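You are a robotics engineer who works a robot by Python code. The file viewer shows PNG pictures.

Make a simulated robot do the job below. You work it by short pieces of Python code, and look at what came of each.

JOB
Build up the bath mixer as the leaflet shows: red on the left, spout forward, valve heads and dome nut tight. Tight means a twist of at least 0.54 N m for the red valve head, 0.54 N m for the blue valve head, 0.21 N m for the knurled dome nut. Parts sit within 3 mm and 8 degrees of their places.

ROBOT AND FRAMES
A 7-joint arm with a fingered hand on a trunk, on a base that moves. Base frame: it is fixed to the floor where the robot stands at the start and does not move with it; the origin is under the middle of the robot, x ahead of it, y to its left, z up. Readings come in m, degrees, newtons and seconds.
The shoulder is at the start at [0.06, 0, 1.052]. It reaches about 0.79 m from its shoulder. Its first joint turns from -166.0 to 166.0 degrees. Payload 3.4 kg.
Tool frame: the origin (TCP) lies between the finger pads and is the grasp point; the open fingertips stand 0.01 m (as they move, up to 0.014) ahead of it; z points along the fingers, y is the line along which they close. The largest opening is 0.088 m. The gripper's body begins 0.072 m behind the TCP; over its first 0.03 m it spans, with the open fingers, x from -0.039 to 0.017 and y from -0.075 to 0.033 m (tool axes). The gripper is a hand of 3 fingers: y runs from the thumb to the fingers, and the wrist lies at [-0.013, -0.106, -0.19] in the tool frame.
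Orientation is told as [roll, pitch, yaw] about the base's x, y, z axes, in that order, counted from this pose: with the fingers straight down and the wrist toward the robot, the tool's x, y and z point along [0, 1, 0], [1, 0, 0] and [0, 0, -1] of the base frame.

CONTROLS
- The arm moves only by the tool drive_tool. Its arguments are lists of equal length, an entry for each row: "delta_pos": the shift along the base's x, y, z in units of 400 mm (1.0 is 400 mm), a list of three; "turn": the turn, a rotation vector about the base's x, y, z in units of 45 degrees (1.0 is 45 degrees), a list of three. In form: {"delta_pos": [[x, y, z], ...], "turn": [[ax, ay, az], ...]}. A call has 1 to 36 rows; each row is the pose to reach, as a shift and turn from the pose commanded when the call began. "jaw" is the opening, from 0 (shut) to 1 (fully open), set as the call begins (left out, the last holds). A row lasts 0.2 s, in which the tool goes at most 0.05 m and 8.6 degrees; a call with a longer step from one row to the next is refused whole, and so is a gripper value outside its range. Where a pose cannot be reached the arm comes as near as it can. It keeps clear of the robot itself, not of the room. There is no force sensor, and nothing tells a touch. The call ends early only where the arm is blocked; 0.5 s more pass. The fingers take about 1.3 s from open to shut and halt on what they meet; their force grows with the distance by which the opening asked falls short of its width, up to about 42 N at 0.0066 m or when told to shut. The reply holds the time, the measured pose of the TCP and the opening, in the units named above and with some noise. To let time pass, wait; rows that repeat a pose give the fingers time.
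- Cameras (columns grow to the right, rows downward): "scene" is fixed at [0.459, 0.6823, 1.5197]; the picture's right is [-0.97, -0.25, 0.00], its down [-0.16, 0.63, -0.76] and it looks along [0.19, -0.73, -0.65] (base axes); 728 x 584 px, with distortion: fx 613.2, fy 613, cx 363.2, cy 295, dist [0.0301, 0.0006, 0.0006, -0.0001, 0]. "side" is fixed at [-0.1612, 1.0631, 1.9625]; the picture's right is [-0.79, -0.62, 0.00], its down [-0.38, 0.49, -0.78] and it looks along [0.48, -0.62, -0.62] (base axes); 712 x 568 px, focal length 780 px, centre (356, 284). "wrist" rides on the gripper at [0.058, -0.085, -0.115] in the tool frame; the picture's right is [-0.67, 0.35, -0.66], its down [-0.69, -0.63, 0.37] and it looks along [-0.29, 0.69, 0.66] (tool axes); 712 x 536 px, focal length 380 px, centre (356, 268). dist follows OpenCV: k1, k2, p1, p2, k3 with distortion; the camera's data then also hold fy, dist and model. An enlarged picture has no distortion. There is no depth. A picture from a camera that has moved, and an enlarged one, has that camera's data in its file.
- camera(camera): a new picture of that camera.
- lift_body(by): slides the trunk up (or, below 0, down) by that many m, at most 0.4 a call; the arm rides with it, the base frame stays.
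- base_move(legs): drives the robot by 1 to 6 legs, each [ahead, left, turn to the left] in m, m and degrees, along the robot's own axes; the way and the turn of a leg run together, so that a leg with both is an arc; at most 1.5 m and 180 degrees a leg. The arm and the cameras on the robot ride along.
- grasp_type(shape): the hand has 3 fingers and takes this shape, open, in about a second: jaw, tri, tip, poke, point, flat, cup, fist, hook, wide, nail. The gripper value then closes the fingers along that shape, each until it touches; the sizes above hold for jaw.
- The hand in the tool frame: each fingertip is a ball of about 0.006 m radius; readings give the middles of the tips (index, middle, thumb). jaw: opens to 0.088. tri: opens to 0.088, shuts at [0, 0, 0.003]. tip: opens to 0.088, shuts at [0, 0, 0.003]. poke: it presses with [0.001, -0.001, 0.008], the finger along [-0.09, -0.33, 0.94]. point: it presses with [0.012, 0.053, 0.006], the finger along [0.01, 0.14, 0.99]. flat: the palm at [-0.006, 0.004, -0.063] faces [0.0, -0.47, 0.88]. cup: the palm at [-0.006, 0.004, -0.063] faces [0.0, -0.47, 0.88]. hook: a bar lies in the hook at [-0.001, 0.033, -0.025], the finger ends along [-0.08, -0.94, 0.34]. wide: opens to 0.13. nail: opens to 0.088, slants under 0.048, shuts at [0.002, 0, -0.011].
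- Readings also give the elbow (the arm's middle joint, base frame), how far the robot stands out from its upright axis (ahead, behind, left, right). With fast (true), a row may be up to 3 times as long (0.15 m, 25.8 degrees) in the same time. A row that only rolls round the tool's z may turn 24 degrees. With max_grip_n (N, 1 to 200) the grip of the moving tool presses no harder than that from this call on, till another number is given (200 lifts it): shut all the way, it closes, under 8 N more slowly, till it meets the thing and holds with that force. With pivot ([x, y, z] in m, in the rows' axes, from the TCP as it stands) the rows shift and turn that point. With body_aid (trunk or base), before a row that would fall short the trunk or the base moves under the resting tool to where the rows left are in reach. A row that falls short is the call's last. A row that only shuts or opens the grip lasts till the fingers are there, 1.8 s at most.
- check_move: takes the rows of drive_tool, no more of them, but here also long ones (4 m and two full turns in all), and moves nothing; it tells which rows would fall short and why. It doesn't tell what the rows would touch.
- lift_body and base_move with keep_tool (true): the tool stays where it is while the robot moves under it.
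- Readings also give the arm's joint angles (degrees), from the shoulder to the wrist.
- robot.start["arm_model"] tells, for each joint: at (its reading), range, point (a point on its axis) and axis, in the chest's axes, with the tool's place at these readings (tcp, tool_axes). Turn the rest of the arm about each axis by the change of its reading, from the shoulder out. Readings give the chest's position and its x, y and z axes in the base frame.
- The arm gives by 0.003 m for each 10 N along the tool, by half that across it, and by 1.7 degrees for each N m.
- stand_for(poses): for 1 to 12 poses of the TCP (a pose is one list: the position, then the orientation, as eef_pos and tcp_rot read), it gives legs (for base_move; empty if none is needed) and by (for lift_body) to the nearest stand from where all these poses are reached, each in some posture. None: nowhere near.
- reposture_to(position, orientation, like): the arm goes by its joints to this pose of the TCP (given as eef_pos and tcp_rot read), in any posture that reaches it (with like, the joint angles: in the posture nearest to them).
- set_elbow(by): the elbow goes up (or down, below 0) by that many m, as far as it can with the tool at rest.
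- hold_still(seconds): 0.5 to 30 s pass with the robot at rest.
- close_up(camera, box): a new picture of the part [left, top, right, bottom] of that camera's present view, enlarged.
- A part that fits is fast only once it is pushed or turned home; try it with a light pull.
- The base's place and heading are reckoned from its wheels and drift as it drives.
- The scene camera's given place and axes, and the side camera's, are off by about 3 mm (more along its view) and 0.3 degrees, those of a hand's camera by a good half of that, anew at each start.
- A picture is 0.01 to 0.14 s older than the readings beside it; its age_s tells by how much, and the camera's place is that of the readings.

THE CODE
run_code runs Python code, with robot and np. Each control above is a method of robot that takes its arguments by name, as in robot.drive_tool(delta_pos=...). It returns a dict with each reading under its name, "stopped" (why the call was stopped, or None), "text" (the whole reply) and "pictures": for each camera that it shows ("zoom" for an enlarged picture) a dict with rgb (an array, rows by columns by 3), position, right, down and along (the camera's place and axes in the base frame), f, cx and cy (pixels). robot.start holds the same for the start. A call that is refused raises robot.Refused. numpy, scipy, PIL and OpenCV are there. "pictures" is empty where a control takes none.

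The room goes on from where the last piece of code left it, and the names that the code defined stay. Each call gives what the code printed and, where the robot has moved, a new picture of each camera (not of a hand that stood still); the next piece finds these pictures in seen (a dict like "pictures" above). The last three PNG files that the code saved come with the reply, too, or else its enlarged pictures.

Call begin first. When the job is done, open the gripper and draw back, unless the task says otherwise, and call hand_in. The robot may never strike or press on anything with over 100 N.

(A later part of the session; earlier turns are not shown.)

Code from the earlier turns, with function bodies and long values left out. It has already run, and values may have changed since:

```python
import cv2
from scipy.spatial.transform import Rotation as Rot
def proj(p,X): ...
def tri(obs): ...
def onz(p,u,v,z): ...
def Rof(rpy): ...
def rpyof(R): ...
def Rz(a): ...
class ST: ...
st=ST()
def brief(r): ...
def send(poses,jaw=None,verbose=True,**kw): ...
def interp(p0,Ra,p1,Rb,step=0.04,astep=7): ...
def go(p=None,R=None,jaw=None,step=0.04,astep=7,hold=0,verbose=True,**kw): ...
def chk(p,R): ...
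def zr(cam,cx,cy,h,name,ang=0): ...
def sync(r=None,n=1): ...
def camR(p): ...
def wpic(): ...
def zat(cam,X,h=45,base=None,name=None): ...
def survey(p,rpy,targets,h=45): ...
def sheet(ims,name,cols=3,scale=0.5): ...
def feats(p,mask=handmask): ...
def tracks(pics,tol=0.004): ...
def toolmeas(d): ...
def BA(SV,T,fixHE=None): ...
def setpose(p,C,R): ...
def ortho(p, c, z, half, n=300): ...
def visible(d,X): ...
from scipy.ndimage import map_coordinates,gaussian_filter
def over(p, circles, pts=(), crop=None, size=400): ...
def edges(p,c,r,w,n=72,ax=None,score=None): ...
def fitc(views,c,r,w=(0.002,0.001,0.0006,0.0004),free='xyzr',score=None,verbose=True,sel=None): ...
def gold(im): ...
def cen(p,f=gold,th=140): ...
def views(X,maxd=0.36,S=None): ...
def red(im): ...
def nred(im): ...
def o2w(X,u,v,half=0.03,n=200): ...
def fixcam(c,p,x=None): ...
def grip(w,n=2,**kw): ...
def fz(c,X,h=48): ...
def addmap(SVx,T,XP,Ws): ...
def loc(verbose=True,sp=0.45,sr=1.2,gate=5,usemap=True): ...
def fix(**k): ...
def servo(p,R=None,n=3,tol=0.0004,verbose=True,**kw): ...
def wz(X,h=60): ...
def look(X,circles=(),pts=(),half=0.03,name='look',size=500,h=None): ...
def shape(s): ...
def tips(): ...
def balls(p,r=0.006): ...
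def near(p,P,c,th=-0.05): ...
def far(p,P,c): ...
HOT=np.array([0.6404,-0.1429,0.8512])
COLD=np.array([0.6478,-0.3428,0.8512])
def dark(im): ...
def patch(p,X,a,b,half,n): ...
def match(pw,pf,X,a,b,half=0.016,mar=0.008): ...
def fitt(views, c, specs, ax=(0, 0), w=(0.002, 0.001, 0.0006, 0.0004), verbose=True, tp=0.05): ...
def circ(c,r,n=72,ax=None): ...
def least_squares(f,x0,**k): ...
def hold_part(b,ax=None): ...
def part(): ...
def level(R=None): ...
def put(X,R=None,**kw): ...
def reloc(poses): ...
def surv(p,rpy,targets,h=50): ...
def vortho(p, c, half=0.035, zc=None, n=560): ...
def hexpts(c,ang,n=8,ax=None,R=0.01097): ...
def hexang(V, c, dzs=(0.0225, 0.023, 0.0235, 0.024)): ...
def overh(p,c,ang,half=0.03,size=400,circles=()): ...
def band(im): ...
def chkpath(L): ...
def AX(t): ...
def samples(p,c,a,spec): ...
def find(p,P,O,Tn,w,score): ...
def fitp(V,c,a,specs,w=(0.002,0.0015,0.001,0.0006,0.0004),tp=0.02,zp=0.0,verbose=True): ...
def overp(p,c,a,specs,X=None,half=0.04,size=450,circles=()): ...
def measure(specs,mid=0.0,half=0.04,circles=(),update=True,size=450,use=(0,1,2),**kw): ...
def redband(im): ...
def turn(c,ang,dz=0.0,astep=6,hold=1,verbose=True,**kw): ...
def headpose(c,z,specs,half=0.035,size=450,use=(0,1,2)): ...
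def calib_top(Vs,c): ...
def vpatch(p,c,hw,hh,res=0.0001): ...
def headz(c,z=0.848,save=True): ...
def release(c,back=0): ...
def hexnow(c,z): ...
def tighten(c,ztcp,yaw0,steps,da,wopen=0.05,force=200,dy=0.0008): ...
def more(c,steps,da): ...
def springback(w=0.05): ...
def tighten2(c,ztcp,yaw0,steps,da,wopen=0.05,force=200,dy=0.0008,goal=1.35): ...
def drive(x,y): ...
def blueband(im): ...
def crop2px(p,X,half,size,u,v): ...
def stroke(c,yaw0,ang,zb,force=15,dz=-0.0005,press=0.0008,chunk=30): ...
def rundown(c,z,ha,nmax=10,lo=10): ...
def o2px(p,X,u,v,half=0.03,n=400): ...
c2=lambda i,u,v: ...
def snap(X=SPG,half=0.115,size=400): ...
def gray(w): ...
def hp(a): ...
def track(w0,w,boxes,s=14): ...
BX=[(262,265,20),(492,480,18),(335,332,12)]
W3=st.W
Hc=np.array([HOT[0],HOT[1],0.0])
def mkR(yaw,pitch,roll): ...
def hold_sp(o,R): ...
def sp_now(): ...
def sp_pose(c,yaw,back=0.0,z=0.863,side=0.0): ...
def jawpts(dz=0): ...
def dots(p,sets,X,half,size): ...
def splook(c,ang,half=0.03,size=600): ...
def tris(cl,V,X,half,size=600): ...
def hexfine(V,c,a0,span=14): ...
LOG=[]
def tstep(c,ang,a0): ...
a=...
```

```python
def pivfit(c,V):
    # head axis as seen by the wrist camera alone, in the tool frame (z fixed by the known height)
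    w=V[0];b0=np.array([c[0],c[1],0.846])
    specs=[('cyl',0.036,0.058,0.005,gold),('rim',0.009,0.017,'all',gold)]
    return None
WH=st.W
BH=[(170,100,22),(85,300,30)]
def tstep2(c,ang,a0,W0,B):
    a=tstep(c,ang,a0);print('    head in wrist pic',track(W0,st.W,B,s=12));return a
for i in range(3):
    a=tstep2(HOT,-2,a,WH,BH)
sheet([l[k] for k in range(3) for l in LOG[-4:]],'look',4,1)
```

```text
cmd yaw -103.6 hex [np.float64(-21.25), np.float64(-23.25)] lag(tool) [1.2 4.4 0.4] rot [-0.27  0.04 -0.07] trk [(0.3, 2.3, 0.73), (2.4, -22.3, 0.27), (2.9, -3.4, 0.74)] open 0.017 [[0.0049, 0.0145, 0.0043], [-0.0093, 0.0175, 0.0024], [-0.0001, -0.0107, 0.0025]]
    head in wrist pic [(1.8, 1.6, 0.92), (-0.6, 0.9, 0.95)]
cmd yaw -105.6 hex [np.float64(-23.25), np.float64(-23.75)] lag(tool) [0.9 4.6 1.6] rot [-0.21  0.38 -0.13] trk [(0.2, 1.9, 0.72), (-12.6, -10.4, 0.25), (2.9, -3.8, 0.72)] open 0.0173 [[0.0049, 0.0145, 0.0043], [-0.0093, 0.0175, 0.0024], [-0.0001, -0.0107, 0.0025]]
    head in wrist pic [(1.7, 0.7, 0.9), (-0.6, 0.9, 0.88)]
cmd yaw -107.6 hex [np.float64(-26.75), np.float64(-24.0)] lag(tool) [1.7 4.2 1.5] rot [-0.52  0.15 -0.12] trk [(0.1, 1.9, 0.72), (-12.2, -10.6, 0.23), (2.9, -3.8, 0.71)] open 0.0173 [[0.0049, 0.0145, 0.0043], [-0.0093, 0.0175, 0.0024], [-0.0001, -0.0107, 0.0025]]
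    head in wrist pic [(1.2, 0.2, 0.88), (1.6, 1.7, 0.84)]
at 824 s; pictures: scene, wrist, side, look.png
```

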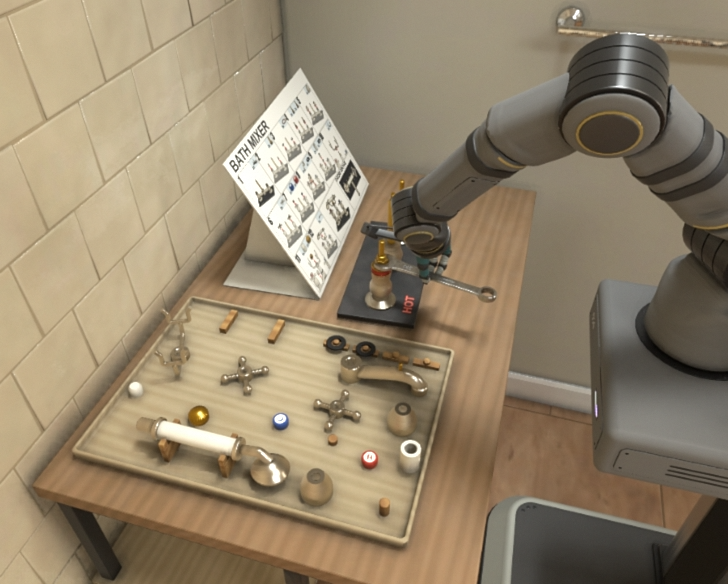

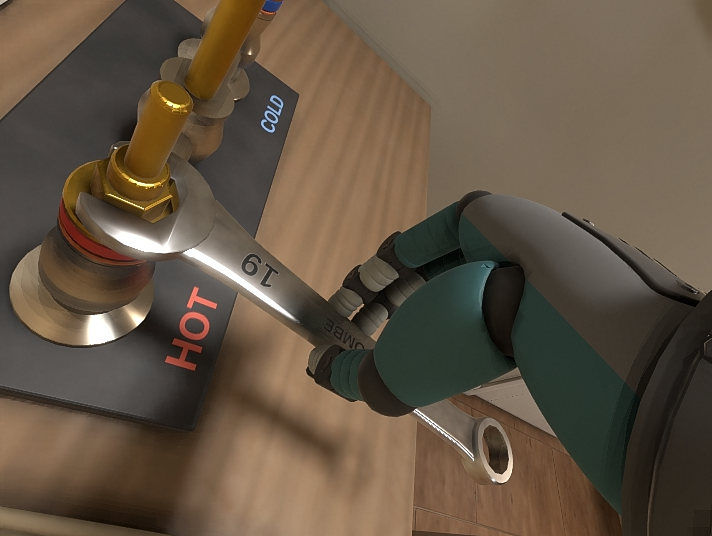

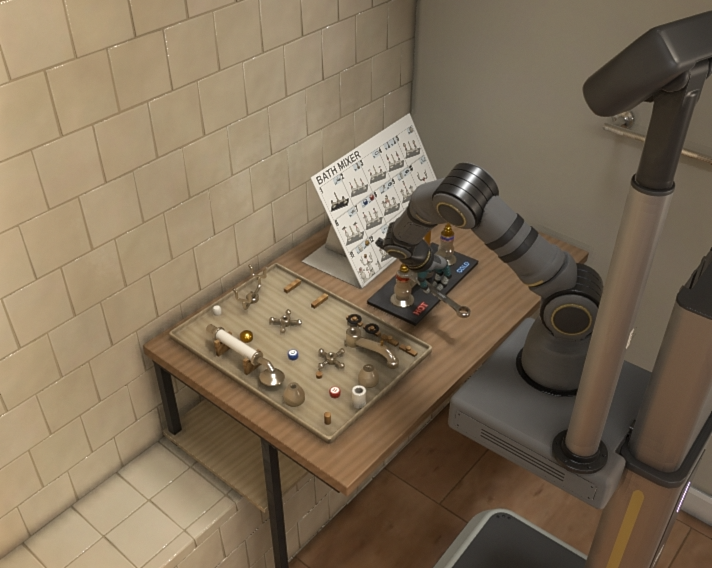

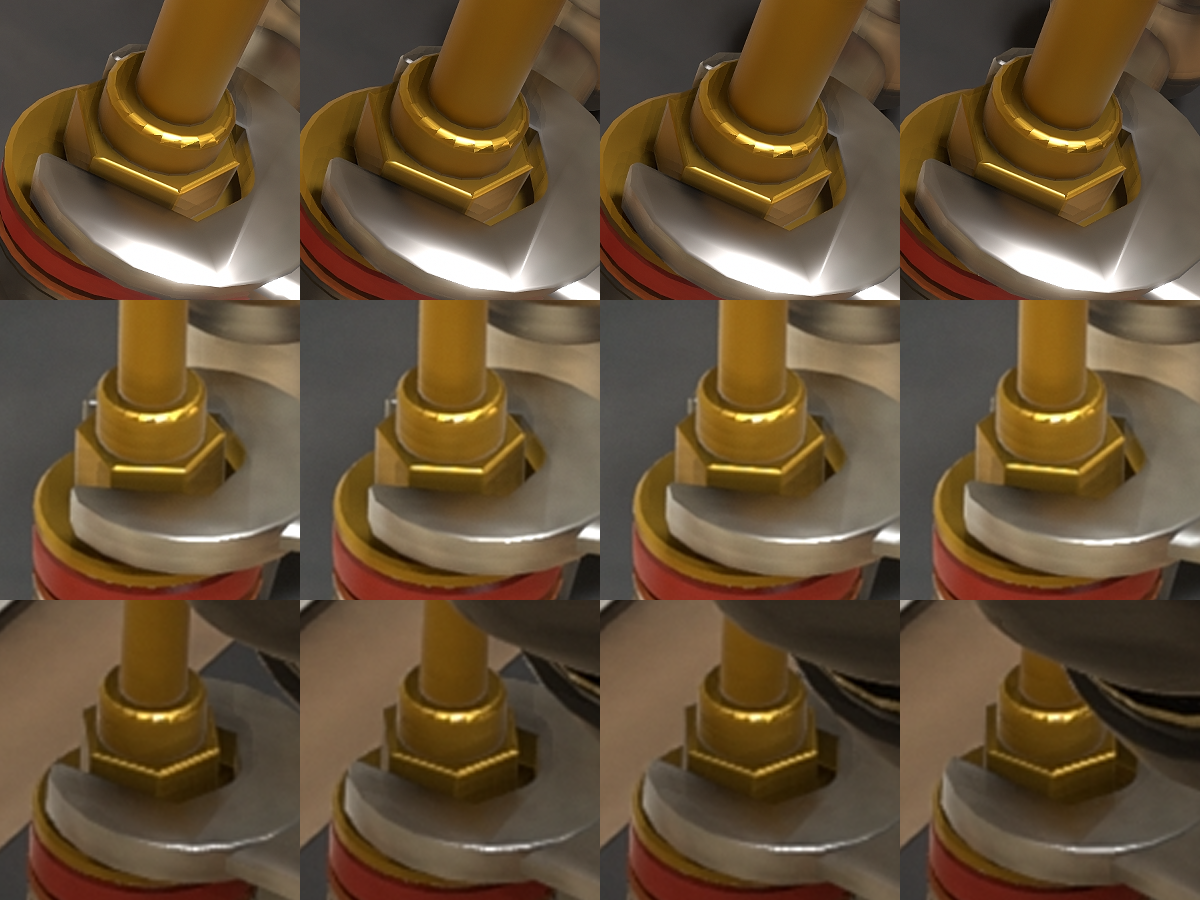

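```python
for i in range(3):
    a=tstep2(HOT,-2,a,WH,BH)
    if st.last['opening']>0.019 or st.last['opening']<0.013 or (st.mR.T@(st.mp-st.p))[1]>0.006: break
sheet([l[k] for k in range(3) for l in LOG[-4:]],'look',4,1)
```

```text
cmd yaw -109.6 hex [np.float64(-27.125), np.float64(-29.875)] lag(tool) [1.9 4.6 1.2] rot [-0.36  0.06 -0.04] trk [(-0.7, 2.4, 0.72), (-11.2, -11.1, 0.24), (2.6, -3.8, 0.67)] open 0.0173 [[0.0049, 0.0145, 0.0043], [-0.0093, 0.0175, 0.0024], [-0.0001, -0.0107, 0.0025]]
    head in wrist pic [(-0.6, 2.4, 0.87), (3.4, 1.8, 0.81)]
cmd yaw -111.6 hex [np.float64(-28.5), np.float64(-29.75)] lag(tool) [1.5 5.9 0.5] rot [-0.45  0.32 -0.14] trk [(-1.9, 2.7, 0.69), (-12.1, -14.7, 0.23), (2.1, -4.4, 0.72)] open 0.0177 [[0.0057, 0.0153, 0.0032], [-0.0093, 0.0175, 0.0024], [-0.0001, -0.0107, 0.0025]]
    head in wrist pic [(-3.4, 2.7, 0.87), (1.3, 2.9, 0.73)]
cmd yaw -113.6 hex [np.float64(-28.375), np.float64(-29.875)] lag(tool) [1.9 7.7 0.1] rot [-0.3   0.38 -0.13] trk [(-1.9, 3.4, 0.62), (-10.9, -22.3, 0.22), (2.7, -6.9, 0.62)] open 0.0167 [[0.0055, 0.0171, 0.0041], [-0.0095, 0.0187, 0.0034], [0.0, -0.0098, 0.0023]]
    head in wrist pic [(-6.2, 8.2, 0.81), (1.6, 5.9, 0.68)]
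at 827 s; pictures: scene, wrist, side, look.png
```

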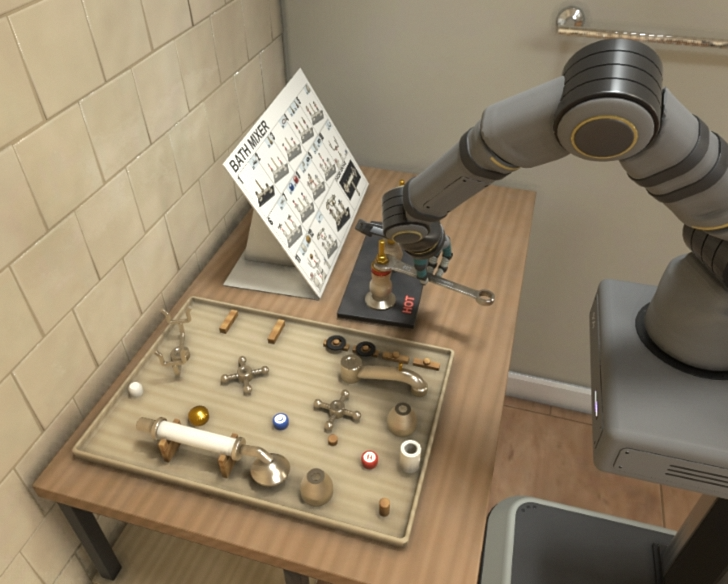

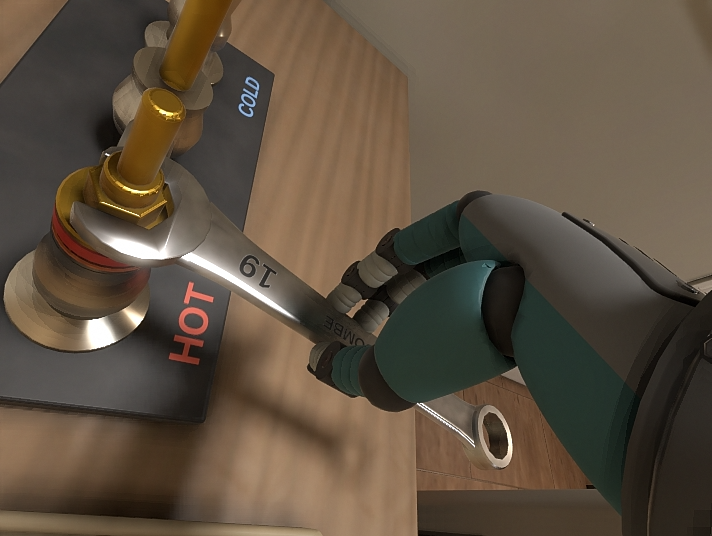

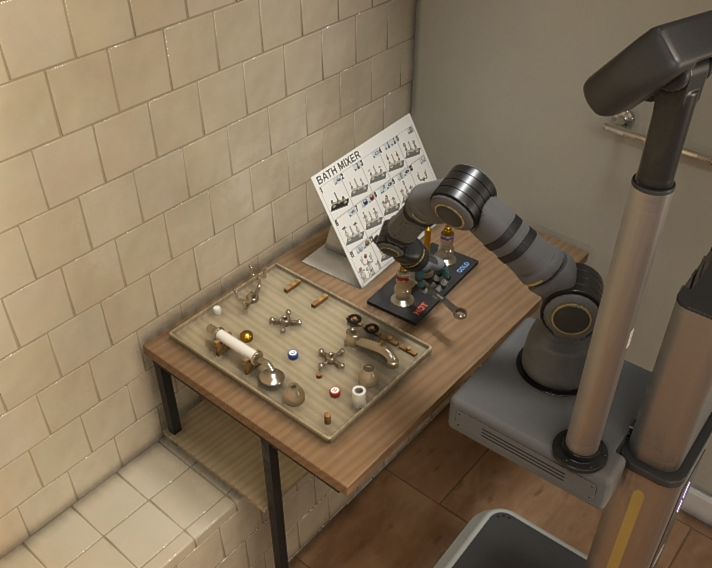

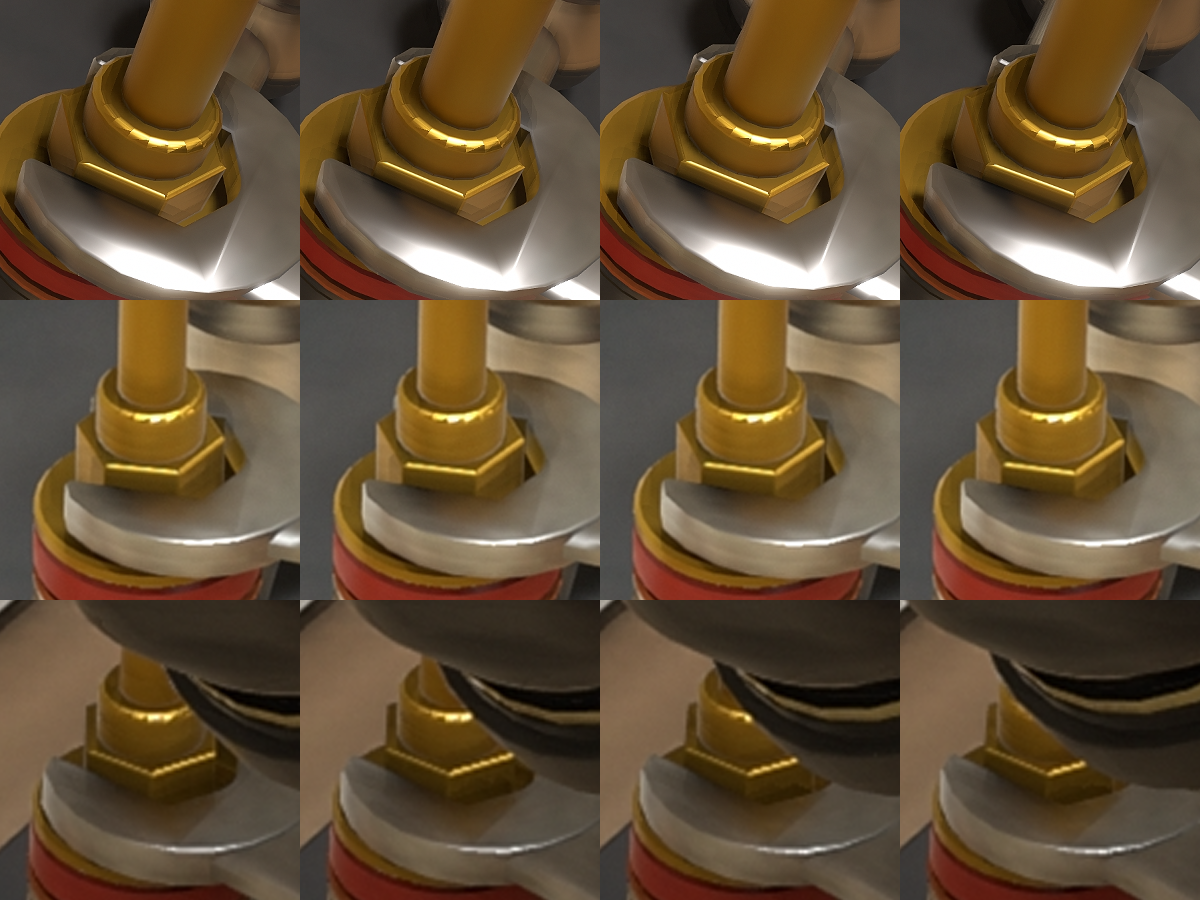

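```python
a=tstep2(HOT,4,a,WH,BH)
a=tstep2(HOT,3,a,WH,BH)
a=tstep2(HOT,1.5,a,WH,BH)
V,X=splook(HOT,-28)
```

```text
cmd yaw -109.6 hex [np.float64(-28.375), np.float64(-29.875)] lag(tool) [-0.   4.   0.1] rot [-0.21  0.28 -0.07] trk [(-1.2, 1.8, 0.73), (-2.7, -21.3, 0.25), (1.2, -3.1, 0.7)] open 0.0156 [[0.0042, 0.0158, 0.0029], [-0.0084, 0.0157, 0.0033], [0.0003, -0.0124, 0.0018]]
    head in wrist pic [(1.2, 0.9, 0.89), (4.2, -0.8, 0.79)]
cmd yaw -106.6 hex [np.float64(-28.375), np.float64(-28.875)] lag(tool) [1.  0.5 1.1] rot [-0.4   0.24 -0.07] trk [(-0.1, 0.2, 0.79), (-2.7, -6.4, 0.27), (0.8, -0.7, 0.82)] open 0.0178 [[0.0054, 0.0138, 0.0023], [-0.0089, 0.0139, 0.0016], [0.0009, -0.0133, 0.0024]]
    head in wrist pic [(7.9, -5.7, 0.82), (6.2, -5.7, 0.92)]
cmd yaw -105.1 hex [np.float64(-28.125), np.float64(-29.875)] lag(tool) [0.5 1.1 0.7] rot [-0.32  0.26 -0.34] trk [(-0.2, 2.3, 0.8), (-0.2, -14.1, 0.26), (0.3, 2.1, 0.82)] open 0.0171 [[0.0039, 0.0124, 0.0025], [-0.0108, 0.0127, 0.0019], [-0.0006, -0.0133, 0.0018]]
    head in wrist pic [(8.4, -3.7, 0.81), (6.3, -4.8, 0.95)]
spanner rel [ -3.   -1.1 861.6] ypr [ 0.9  0.3 -0.3] track [(-0.2, 2.3, 0.8), (-0.2, -14.3, 0.26), (0.3, 2.1, 0.82)] 0.0171
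at 830 s; pictures: scene, wrist, side, look.png
```

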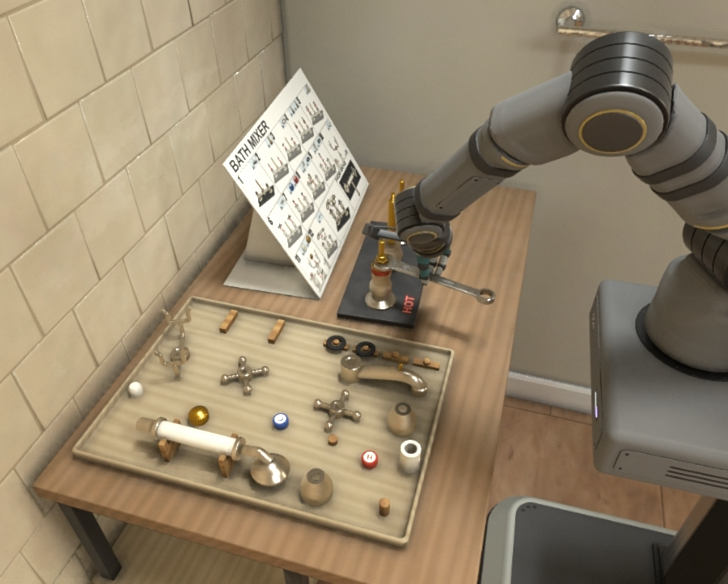

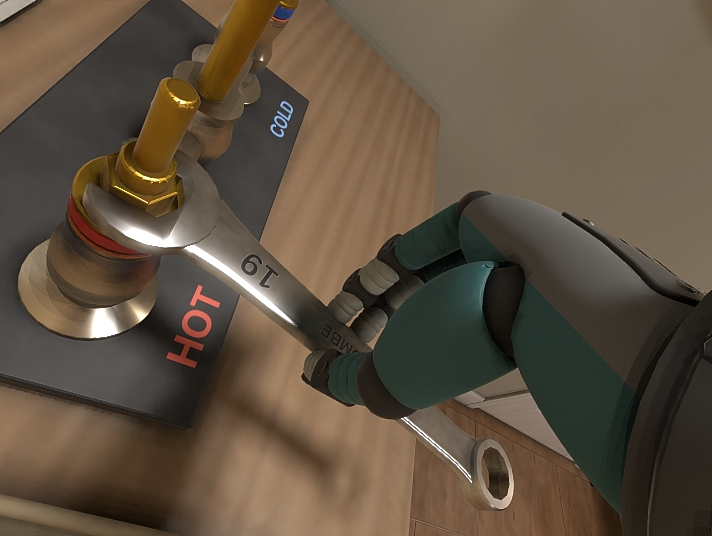

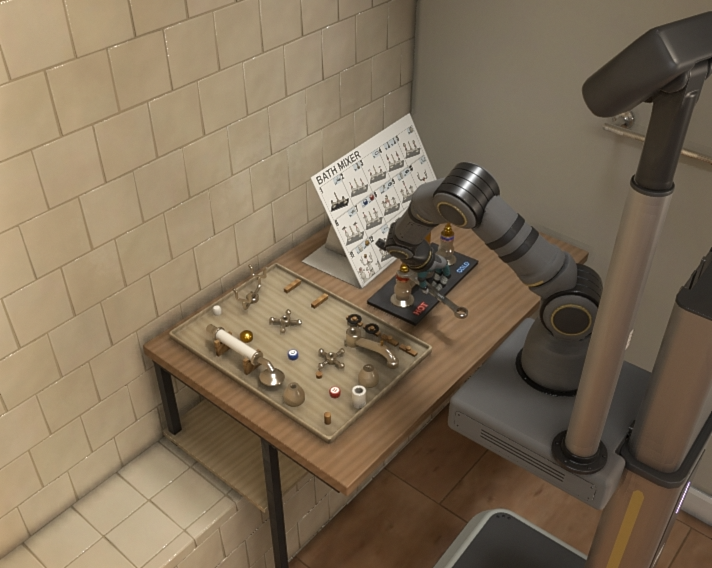

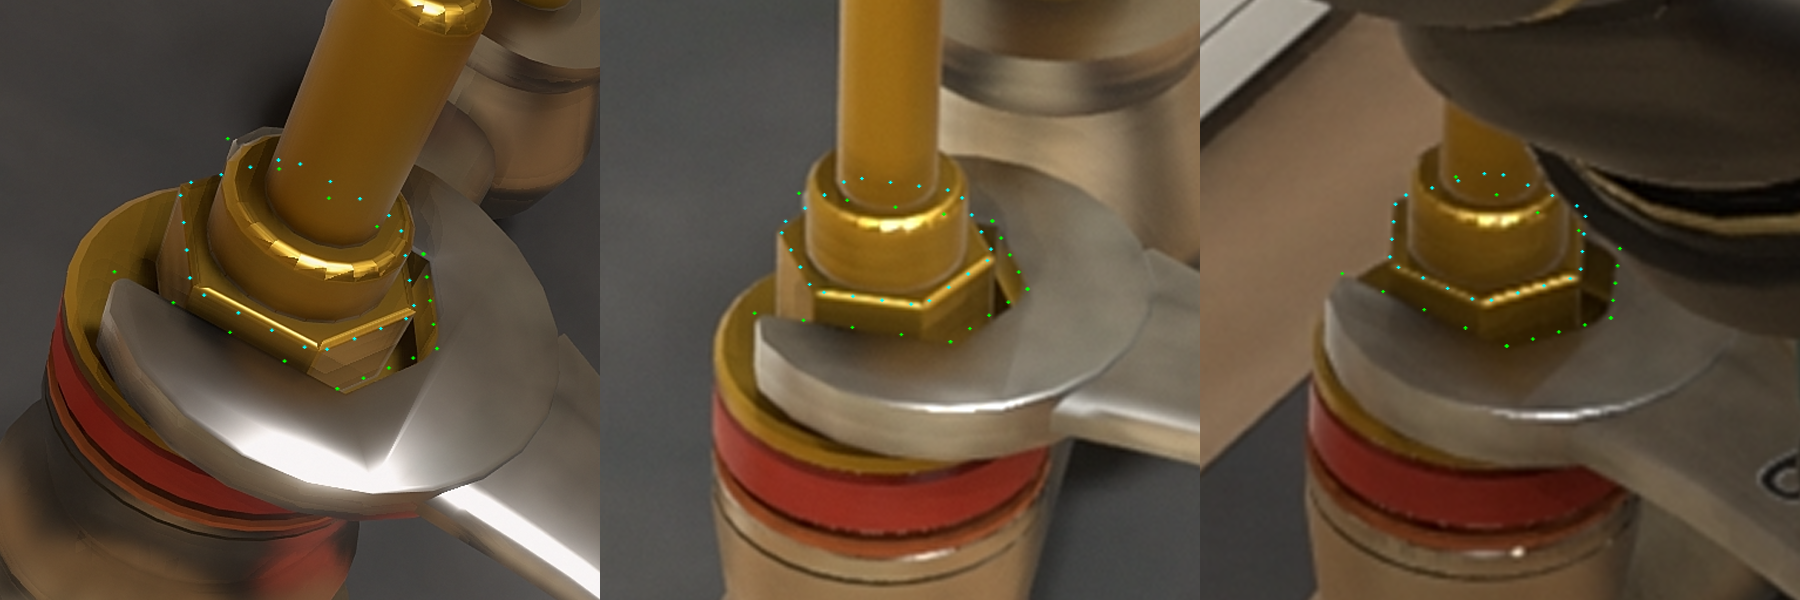

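```python
turn(HOT,-0.8,astep=1,hold=1,verbose=False)
dj=mkR(1.0,0,0)@[1,0,0]
go(st.p-dj*0.012,step=0.002,hold=1);loc();print(track(W3,st.W,BX,s=22),st.last['opening'])
go(st.p-dj*0.024,step=0.004,hold=1);fix();print(track(W3,st.W,BX,s=22),st.last['opening'])
Vh=look(Hc+[0,0,0.866],name=None);print('hot hex',hexfine(Vh[1:],HOT,-28),hexang(Vh,Hc+[0,0,0.846],dzs=(0.0235,0.024,0.0245)))
p,R=sp_pose(COLD,24,0.04);print(p,rpyof(R))
print(chkpath([(np.array([0.505,-0.2,0.867]),R),(p,R),sp_pose(COLD,24,0.0),sp_pose(COLD,-10,0.0)]))
sheet([over(q,(),crop=(Hc+[0,0,0.866],0.03),size=400) for q in Vh],'look',3,1)
```

```text
t=832.1 pos=[ 0.5456 -0.1222  0.8666] rot=[   2.6   -0.2 -105.7] open=0.0167 stop=None q=[-26.6, 41.8, -35.7, 113.4, -22.1, 39.3, 121.9]
loc n 5 corr [0. 0. 0.] p [ 545.  -122.2  866.6] rpy [   2.6    -0.21 -105.9 ] err [ 3.3  0.5 -0.4]
[(-6.9, -1.9, 0.8), (22.3, -1.1, 0.45), (-5.8, -1.8, 0.69)] 0.0167
t=834.1 pos=[ 0.5186 -0.1233  0.8665] rot=[   2.4   -0.3 -105.7] open=0.0002 stop=None q=[-29.4, 39.3, -37.8, 119.8, -23.7, 36.6, 123.8]
loc n 8 corr [-0.7 -0.1 -0. ] p [ 517.9 -123.   866.5] rpy [   2.39   -0.31 -105.86] err [ 0.2  0.1 -0.5]
[(-22.3, 22.3, 0.23), (11.2, 20.2, 0.3), (14.1, -12.6, 0.29)] 0.0002
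hot hex [np.float64(-28.5), np.float64(-29.75)] (np.float64(-27.0), 0.0245)
[ 0.5266 -0.3743  0.8674] [  2.5227   0.1254 -82.3236]
(8, 'every row is in reach')
at 834 s; pictures: scene, wrist, side, look.png
```

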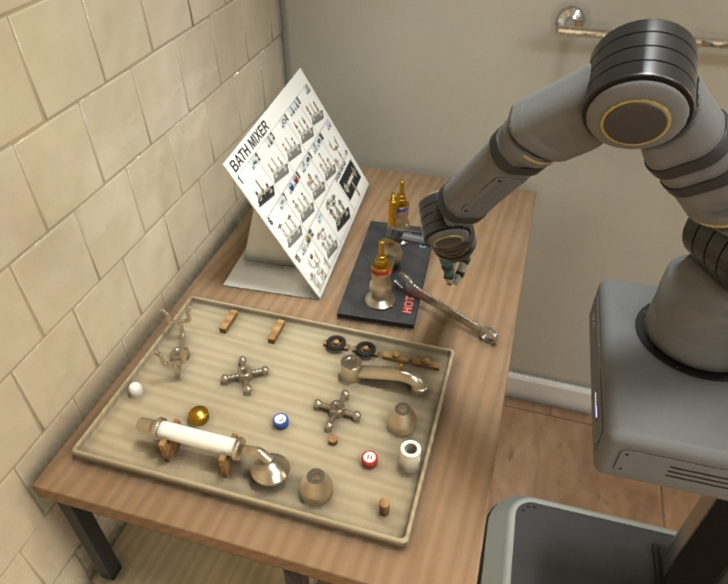

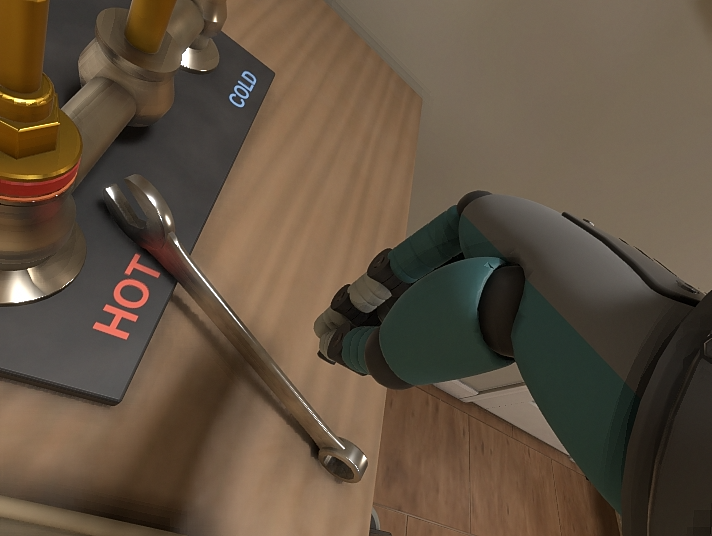

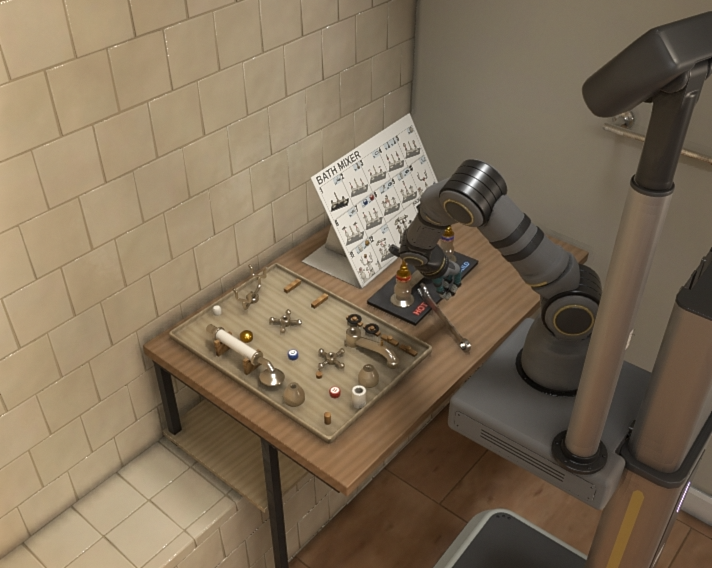

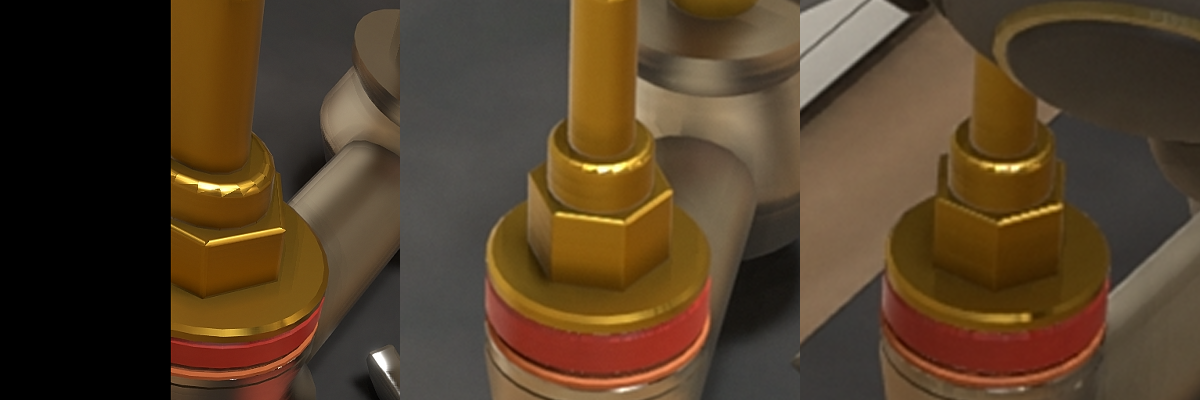

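```python
r=robot.hold_still(seconds=2);send([(st.p,st.R)]);loc()
c=np.array([0.53,-0.12,0.77])
Sc=fz('scene',c,90);Sd=fz('side',c,60)
sheet([Sc['rgb'],Sd['rgb'][:568]] if Sc['rgb'].shape==Sd['rgb'].shape else [cv2.resize(Sc['rgb'],(712,568)),Sd['rgb']],'look',2,1)
```

```text
t=836.3 pos=[ 0.5186 -0.1234  0.8665] rot=[   2.4   -0.3 -105.7] open=0.0002 stop=None q=[-29.4, 39.3, -37.8, 119.7, -23.7, 36.6, 123.8]
loc n 8 corr [-0.7 -0.1 -0. ] p [ 517.9 -123.   866.5] rpy [   2.39   -0.31 -105.86] err [ 0.  -0.1  0. ]
at 836 s; pictures: scene, wrist, side, look.png
```

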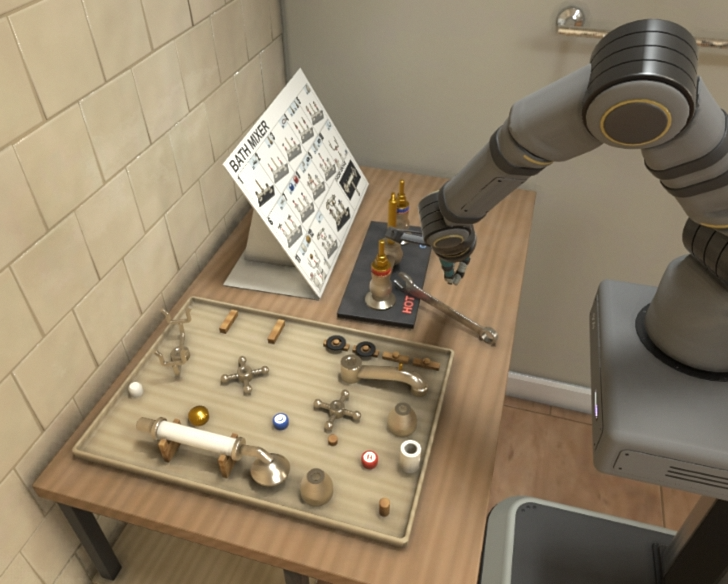

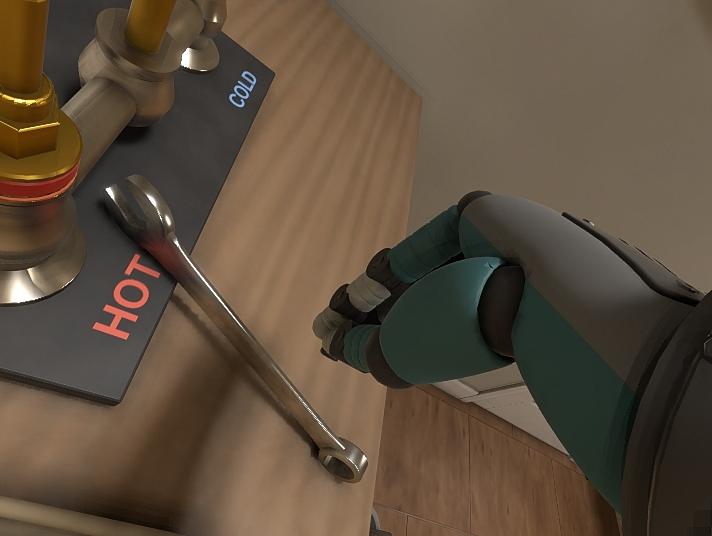

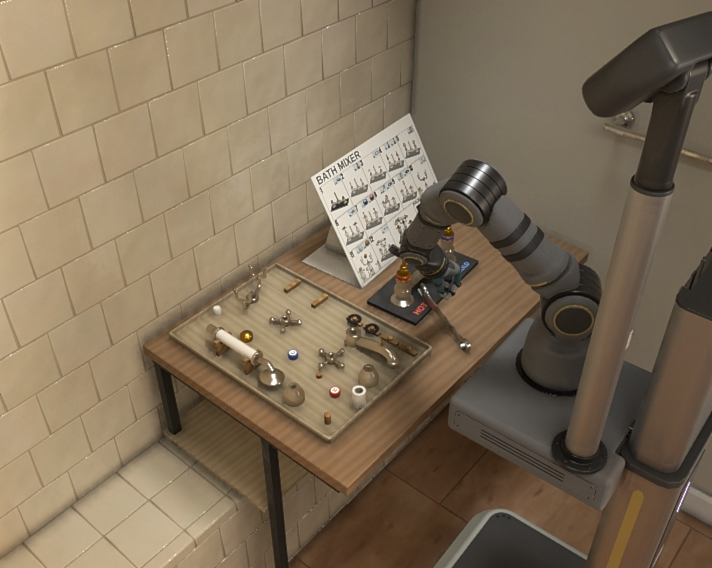

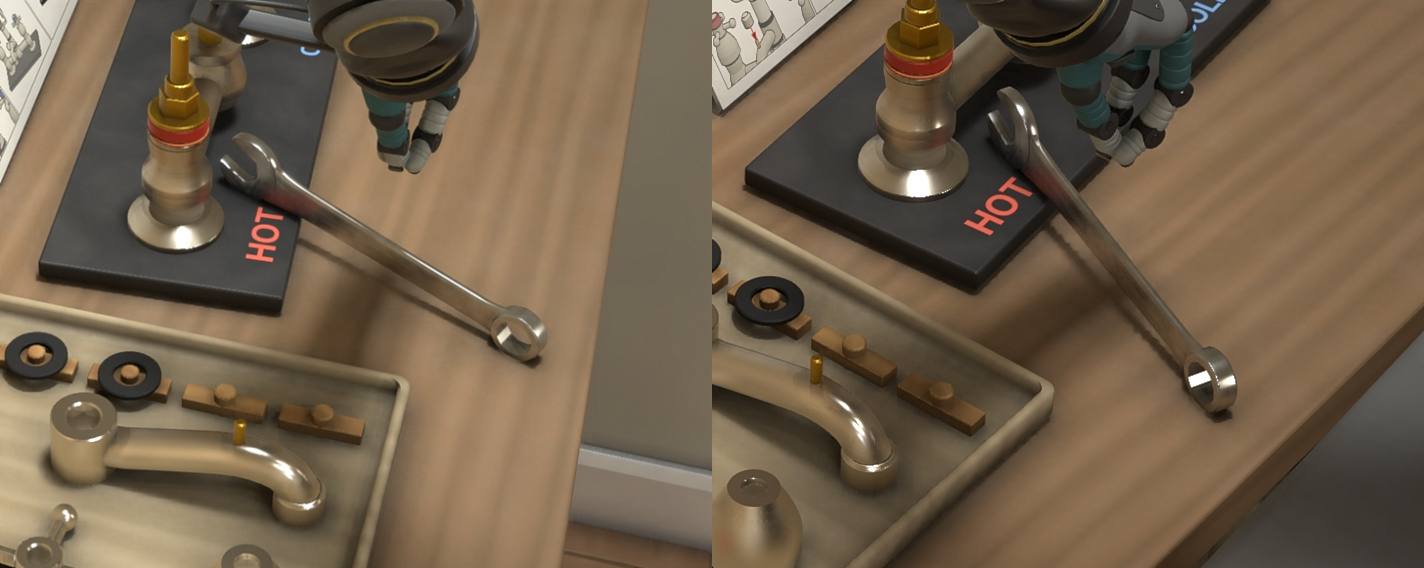

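```python
for j in robot.start['arm_model']['joints'] if 'joints' in robot.start['arm_model'] else []: print(j)
if 'joints' not in robot.start['arm_model']: print(robot.start['arm_model'])
Xo=np.array([0.605,-0.165,0.795]);Xr=np.array([0.445,-0.08,0.777])
Xr=tri([(st.W,345,460),(SV0 if False else fz('scene',Xr,60),*proj(fz('scene',Xr,60),Xr))])[0] if False else Xr
Vo=look(Xo,name=None,half=0.035);Vr=look(Xr,name=None,half=0.035)
sheet([over(p,(),crop=(Xo,0.04),size=550) for p in Vo]+[over(p,(),crop=(Xr,0.04),size=550) for p in Vr],'look',3,1)
```

```text
{'at': [81.23, -39.65, 102.16, 81.42, 21.67, 55.47, 28.97], 'range': [[-164.0, 164.0], [-84.0, 118.0], [-147.0, 147.0], [2.0, 147.0], [-164.0, 164.0], [-115.0, 115.0], [-172.0, 172.0]], 'point': [[0.0605, -0.0011, -0.1532], [0.0605, -0.0013, 0.0003], [0.053, 0.0479, 0.0605], [0.0676, 0.1733, 0.1964], [0.1506, 0.2328, 0.2214], [0.3441, 0.3172, 0.2176], [0.3863, 0.3174, 0.1617]], 'axis': [[-0.0005, 0.0012, -1.0], [0.9883, 0.1524, -0.0003], [-0.0968, 0.6297, 0.7707], [-0.3233, 0.7125, -0.6228], [0.9164, 0.3999, -0.0181], [-0.3876, 0.875, -0.2899], [0.6019, 0.0021, -0.7985]], 'slides': [False, False, False, False, False, False, False], 'tcp': [0.45, 0.3304, 0.0278], 'tool_axes': [[-0.001, 1.0, 0.0018], [1.0, 0.001, 0.0001], [0.0001, 0.0018, -1.0]]}
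at 836 s; pictures: look.png
```

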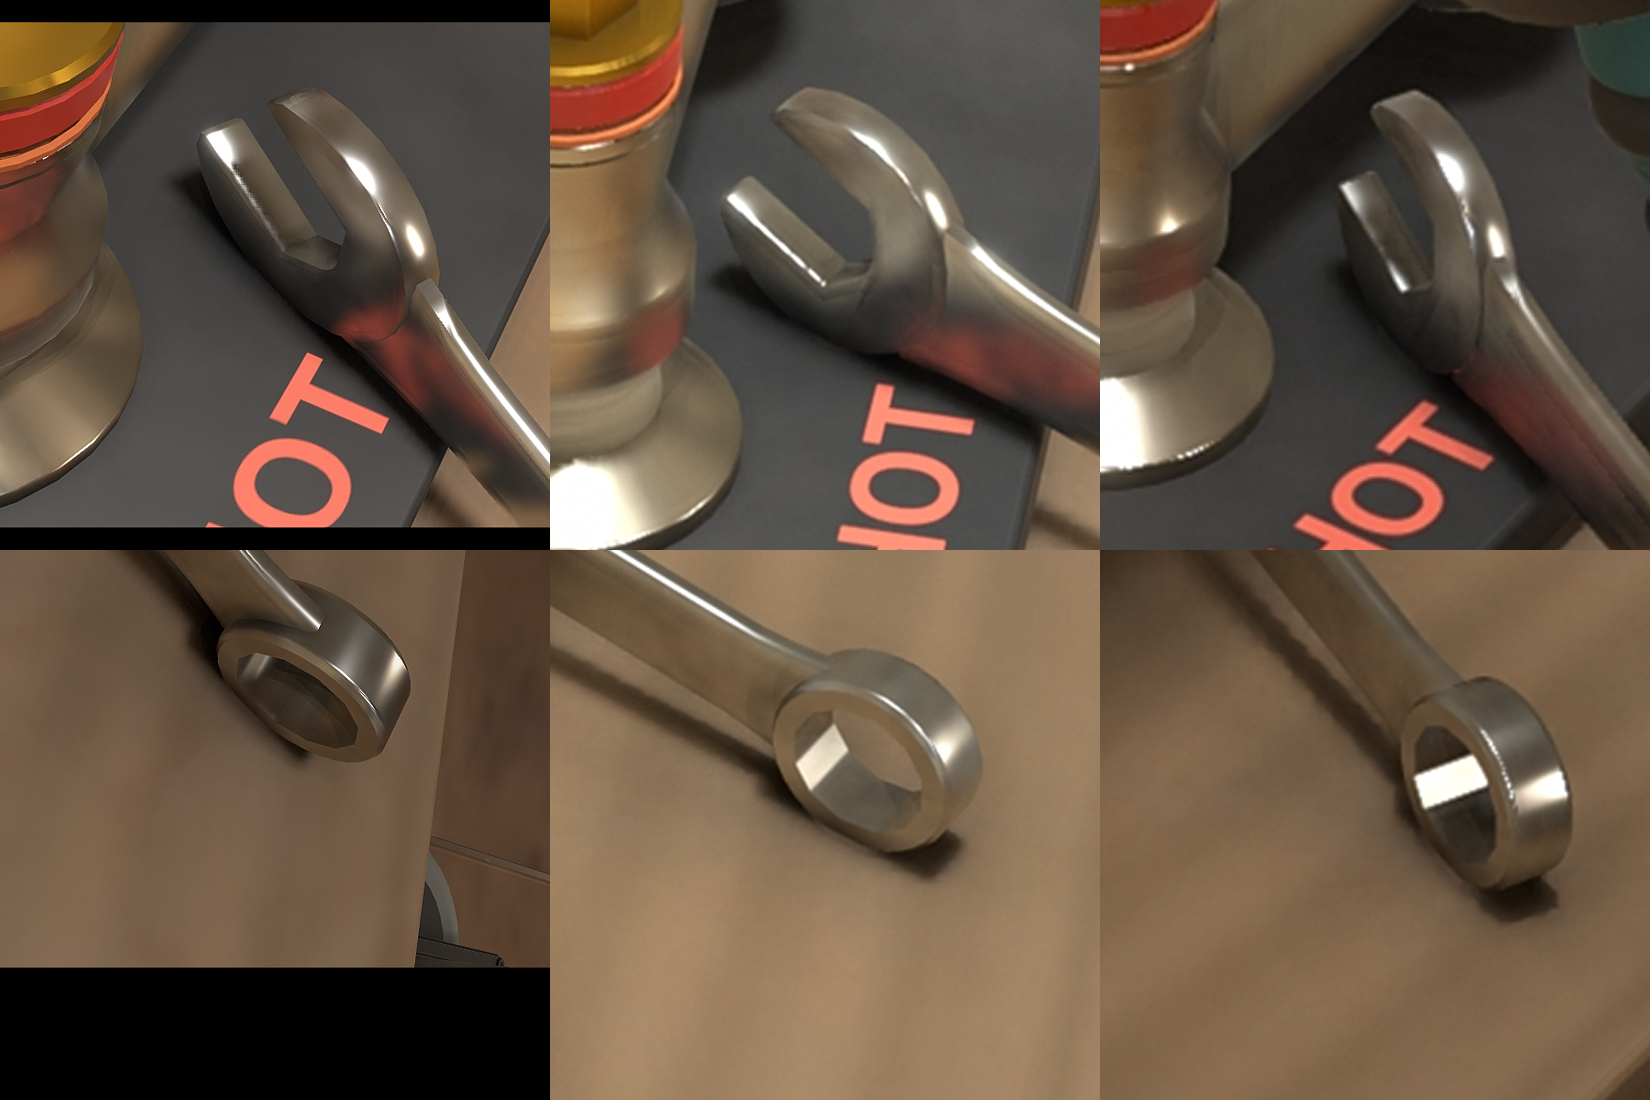

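```python
o1=tris({'tipN':[(205,138),(178,197),(241,185)],'tipF':[(245,121),(201,178),(274,173)],'thN':[(285,250),(275,289),(301,291)],'upN':[(272,104),(226,115),(274,106)],'neck':[(427,281),(398,229),(394,258)]},Vo,Xo,0.04,550)
o2=tris({'ringN':[(301,140),(310,223),(355,245)]},Vr,Xr,0.04,550)
AM=robot.start['arm_model']
def fk(q,chest):
    T=np.eye(4);pts=[]
    for i in range(7):
        a=np.array(AM['axis'][i]);p0=np.array(AM['point'][i]);pts.append(T[:3,:3]@p0+T[:3,3])
        R=Rot.from_rotvec(a/np.linalg.norm(a)*np.radians(q[i]-AM['at'][i])).as_matrix();Ti=np.eye(4);Ti[:3,:3]=R;Ti[:3,3]=p0-R@p0;T=T@Ti
    return T[:3,:3]@np.array(AM['tcp'])+T[:3,3]+chest,T[:3,:3]@np.array(AM['tool_axes']).T,np.array(pts)+chest
def ik(p,R,q,chest):
    q=np.array(q,float)
    for it in range(40):
        def err(q):
            pp,RR,_=fk(q,chest);return np.r_[pp-p,0.2*Rot.from_matrix(RR@R.T).as_rotvec()]
        e=err(q)
        if np.linalg.norm(e)<1e-4:break
        J=np.array([(err(q+0.01*np.eye(7)[i])-e)/0.01 for i in range(7)]).T
        dq=-J.T@np.linalg.solve(J@J.T+1e-8*np.eye(6),e);q+=dq*min(1,15/abs(dq).max())
    return q,np.linalg.norm(e)
def ikpath(L,q,chest,p0,R0):
    for p,R in L:
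        for pp,RR in interp(p0,R0,p,R,0.04,10): q,e=ik(pp,RR,q,chest)
        print(np.round(p,3),np.round(q),'e %.4f'%e,'elbow',np.round(fk(q,chest)[2][3],2));p0,R0=p,R
    return q
ch=np.array(st.last['chest position']);q0=st.last['joint angles'];print(fk(q0,ch)[0],ch)
```

```text
tipN [ 623.  -182.6  791.7] [0.0002, 0.0002, 0.0002] [ 623.3 -183.5  791.1]
tipF [ 620.7 -188.5  791.4] [0.0004, 0.0003, 0.0002] [ 621.  -188.5  791.3]
thN [ 606.8 -176.1  783.6] [0.0004, 0.0006, 0.0004] [ 606.6 -175.1  784.2]
upN [ 616.  -179.4  811.7] [0.0001, 0.0002, 0.0003] [ 616.  -179.4  811.7]
neck [ 588.  -170.4  803.3] [0.0006, 0.0004, 0.0002] [ 588.3 -170.4  803. ]
ringN [441.2 -98.2 771.8] [0.0011, 0.0006, 0.0008] [441.1 -96.3 773.1]
[ 0.5194 -0.1232  0.8667] [0.125  0.0187 1.1106]
at 836 s; pictures: none, as the robot has not moved
```

```python
hx=np.array([0.6058,-0.1798,0.7957]);rg=np.array([0.4389,-0.1025,0.7725]);h=(hx-rg)/np.linalg.norm(hx-rg)
n=np.cross([0,0,1],h);n/=np.linalg.norm(n);print(h,n)
Rh=np.stack([h,np.cross(n,h),n],1);RS=Rh@Rz(-15)
Gp=hx-0.095*h
Rg=np.stack([h,-n,np.cross(h,-n)],1);print(Gp,rpyof(Rg))
Pg=Gp-Rg[:,2]*0.002
so=Rg.T@(hx-Pg);sR=Rg.T@RS
def spp(c,yaw,back=0,z=0.863):
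    Rs=mkR(yaw,0,0);R=Rs@sR.T;o=np.array([c[0],c[1],z])+Rs@[-back,0,0];return o-R@so,R
for by in (0.018,-0.15,-0.25):
    print('base y',by)
    q=ikpath([(Pg,Rg),(Pg+[-0.03,0,0.09],Rg)],q0,ch,st.p,st.R)
    c2=ch+[0,by-0.018,0];pp=Pg+[-0.03,by-0.018,0.09]
    q=ikpath([spp(COLD,-36,0.06,0.875),spp(COLD,-36,0),spp(COLD,-68,0)],q,c2,pp,Rg)
print(chkpath([(Pg+[-0.03,0,0.09],Rg),(spp(COLD,-36,0.06,0.875)[0]+[0,0.25,0],spp(COLD,-36,0.06,0.875)[1]),(spp(COLD,-36,0)[0]+[0,0.25,0],spp(COLD,-36,0)[1]),(spp(COLD,-68,0)[0]+[0,0.25,0],spp(COLD,-68,0)[1])]))
```

```text
[ 0.9003 -0.417   0.1251] [ 0.4203  0.9074 -0.    ]
[ 0.5203 -0.1402  0.7838] [   7.189     0.     -114.8513]
base y 0.018
[ 0.52  -0.14   0.786] [-25.  57. -34. 113. -17.  29. 134.] e 0.0000 elbow [0.41 0.1  1.23]
[ 0.49  -0.14   0.876] [-33.  37. -44. 126. -23.  34. 131.] e 0.0000 elbow [0.35 0.09 1.3 ]
[ 0.51  -0.275  0.875] [66. 75.  7. 53. 30. 91. 39.] e 0.0000 elbow [ 0.3  -0.22  1.15]
[ 0.558 -0.311  0.863] [ 60. 103.   7.   0.  33. 108.  54.] e 0.0187 elbow [ 0.31 -0.19  1.02]
[ 0.589 -0.268  0.863] [ 49. 135.  18. -53.  41. 102.  89.] e 0.0001 elbow [ 0.3 -0.1  0.9]
base y -0.15
[ 0.52  -0.14   0.786] [-25.  57. -34. 113. -17.  29. 134.] e 0.0000 elbow [0.41 0.1  1.23]
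[ 0.49  -0.14   0.876] [-33.  37. -44. 126. -23.  34. 131.] e 0.0000 elbow [0.35 0.09 1.3 ]
[ 0.51  -0.275  0.875] [ 60.  51.  10. 104.  41.  63.  28.] e 0.0000 elbow [ 0.3  -0.34  1.25]
[ 0.558 -0.311  0.863] [56. 61.  9. 86. 40. 69. 35.] e 0.0000 elbow [ 0.33 -0.35  1.21]
[ 0.589 -0.268  0.863] [ 65.  52.  24. 117.  74.  36.  22.] e 0.0000 elbow [ 0.29 -0.35  1.25]
base y -0.25
[ 0.52  -0.14   0.786] [-25.  57. -34. 113. -17.  29. 134.] e 0.0000 elbow [0.41 0.1  1.23]
[ 0.49  -0.14   0.876] [-33.  37. -44. 126. -23.  34. 131.] e 0.0000 elbow [0.35 0.09 1.3 ]
[ 0.51  -0.275  0.875] [ 54.  45.  15. 122.  53.  50.  22.] e 0.0000 elbow [ 0.32 -0.41  1.27]
[ 0.558 -0.311  0.863] [ 50.  53.  13. 106.  49.  55.  29.] e 0.0000 elbow [ 0.34 -0.42  1.24]
[ 0.589 -0.268  0.863] [ 63.  52.  33. 130. 106.  28.  -5.] e 0.0000 elbow [ 0.31 -0.44  1.25]
(12, 'every row is in reach')
at 836 s; pictures: scene, wrist, side
```

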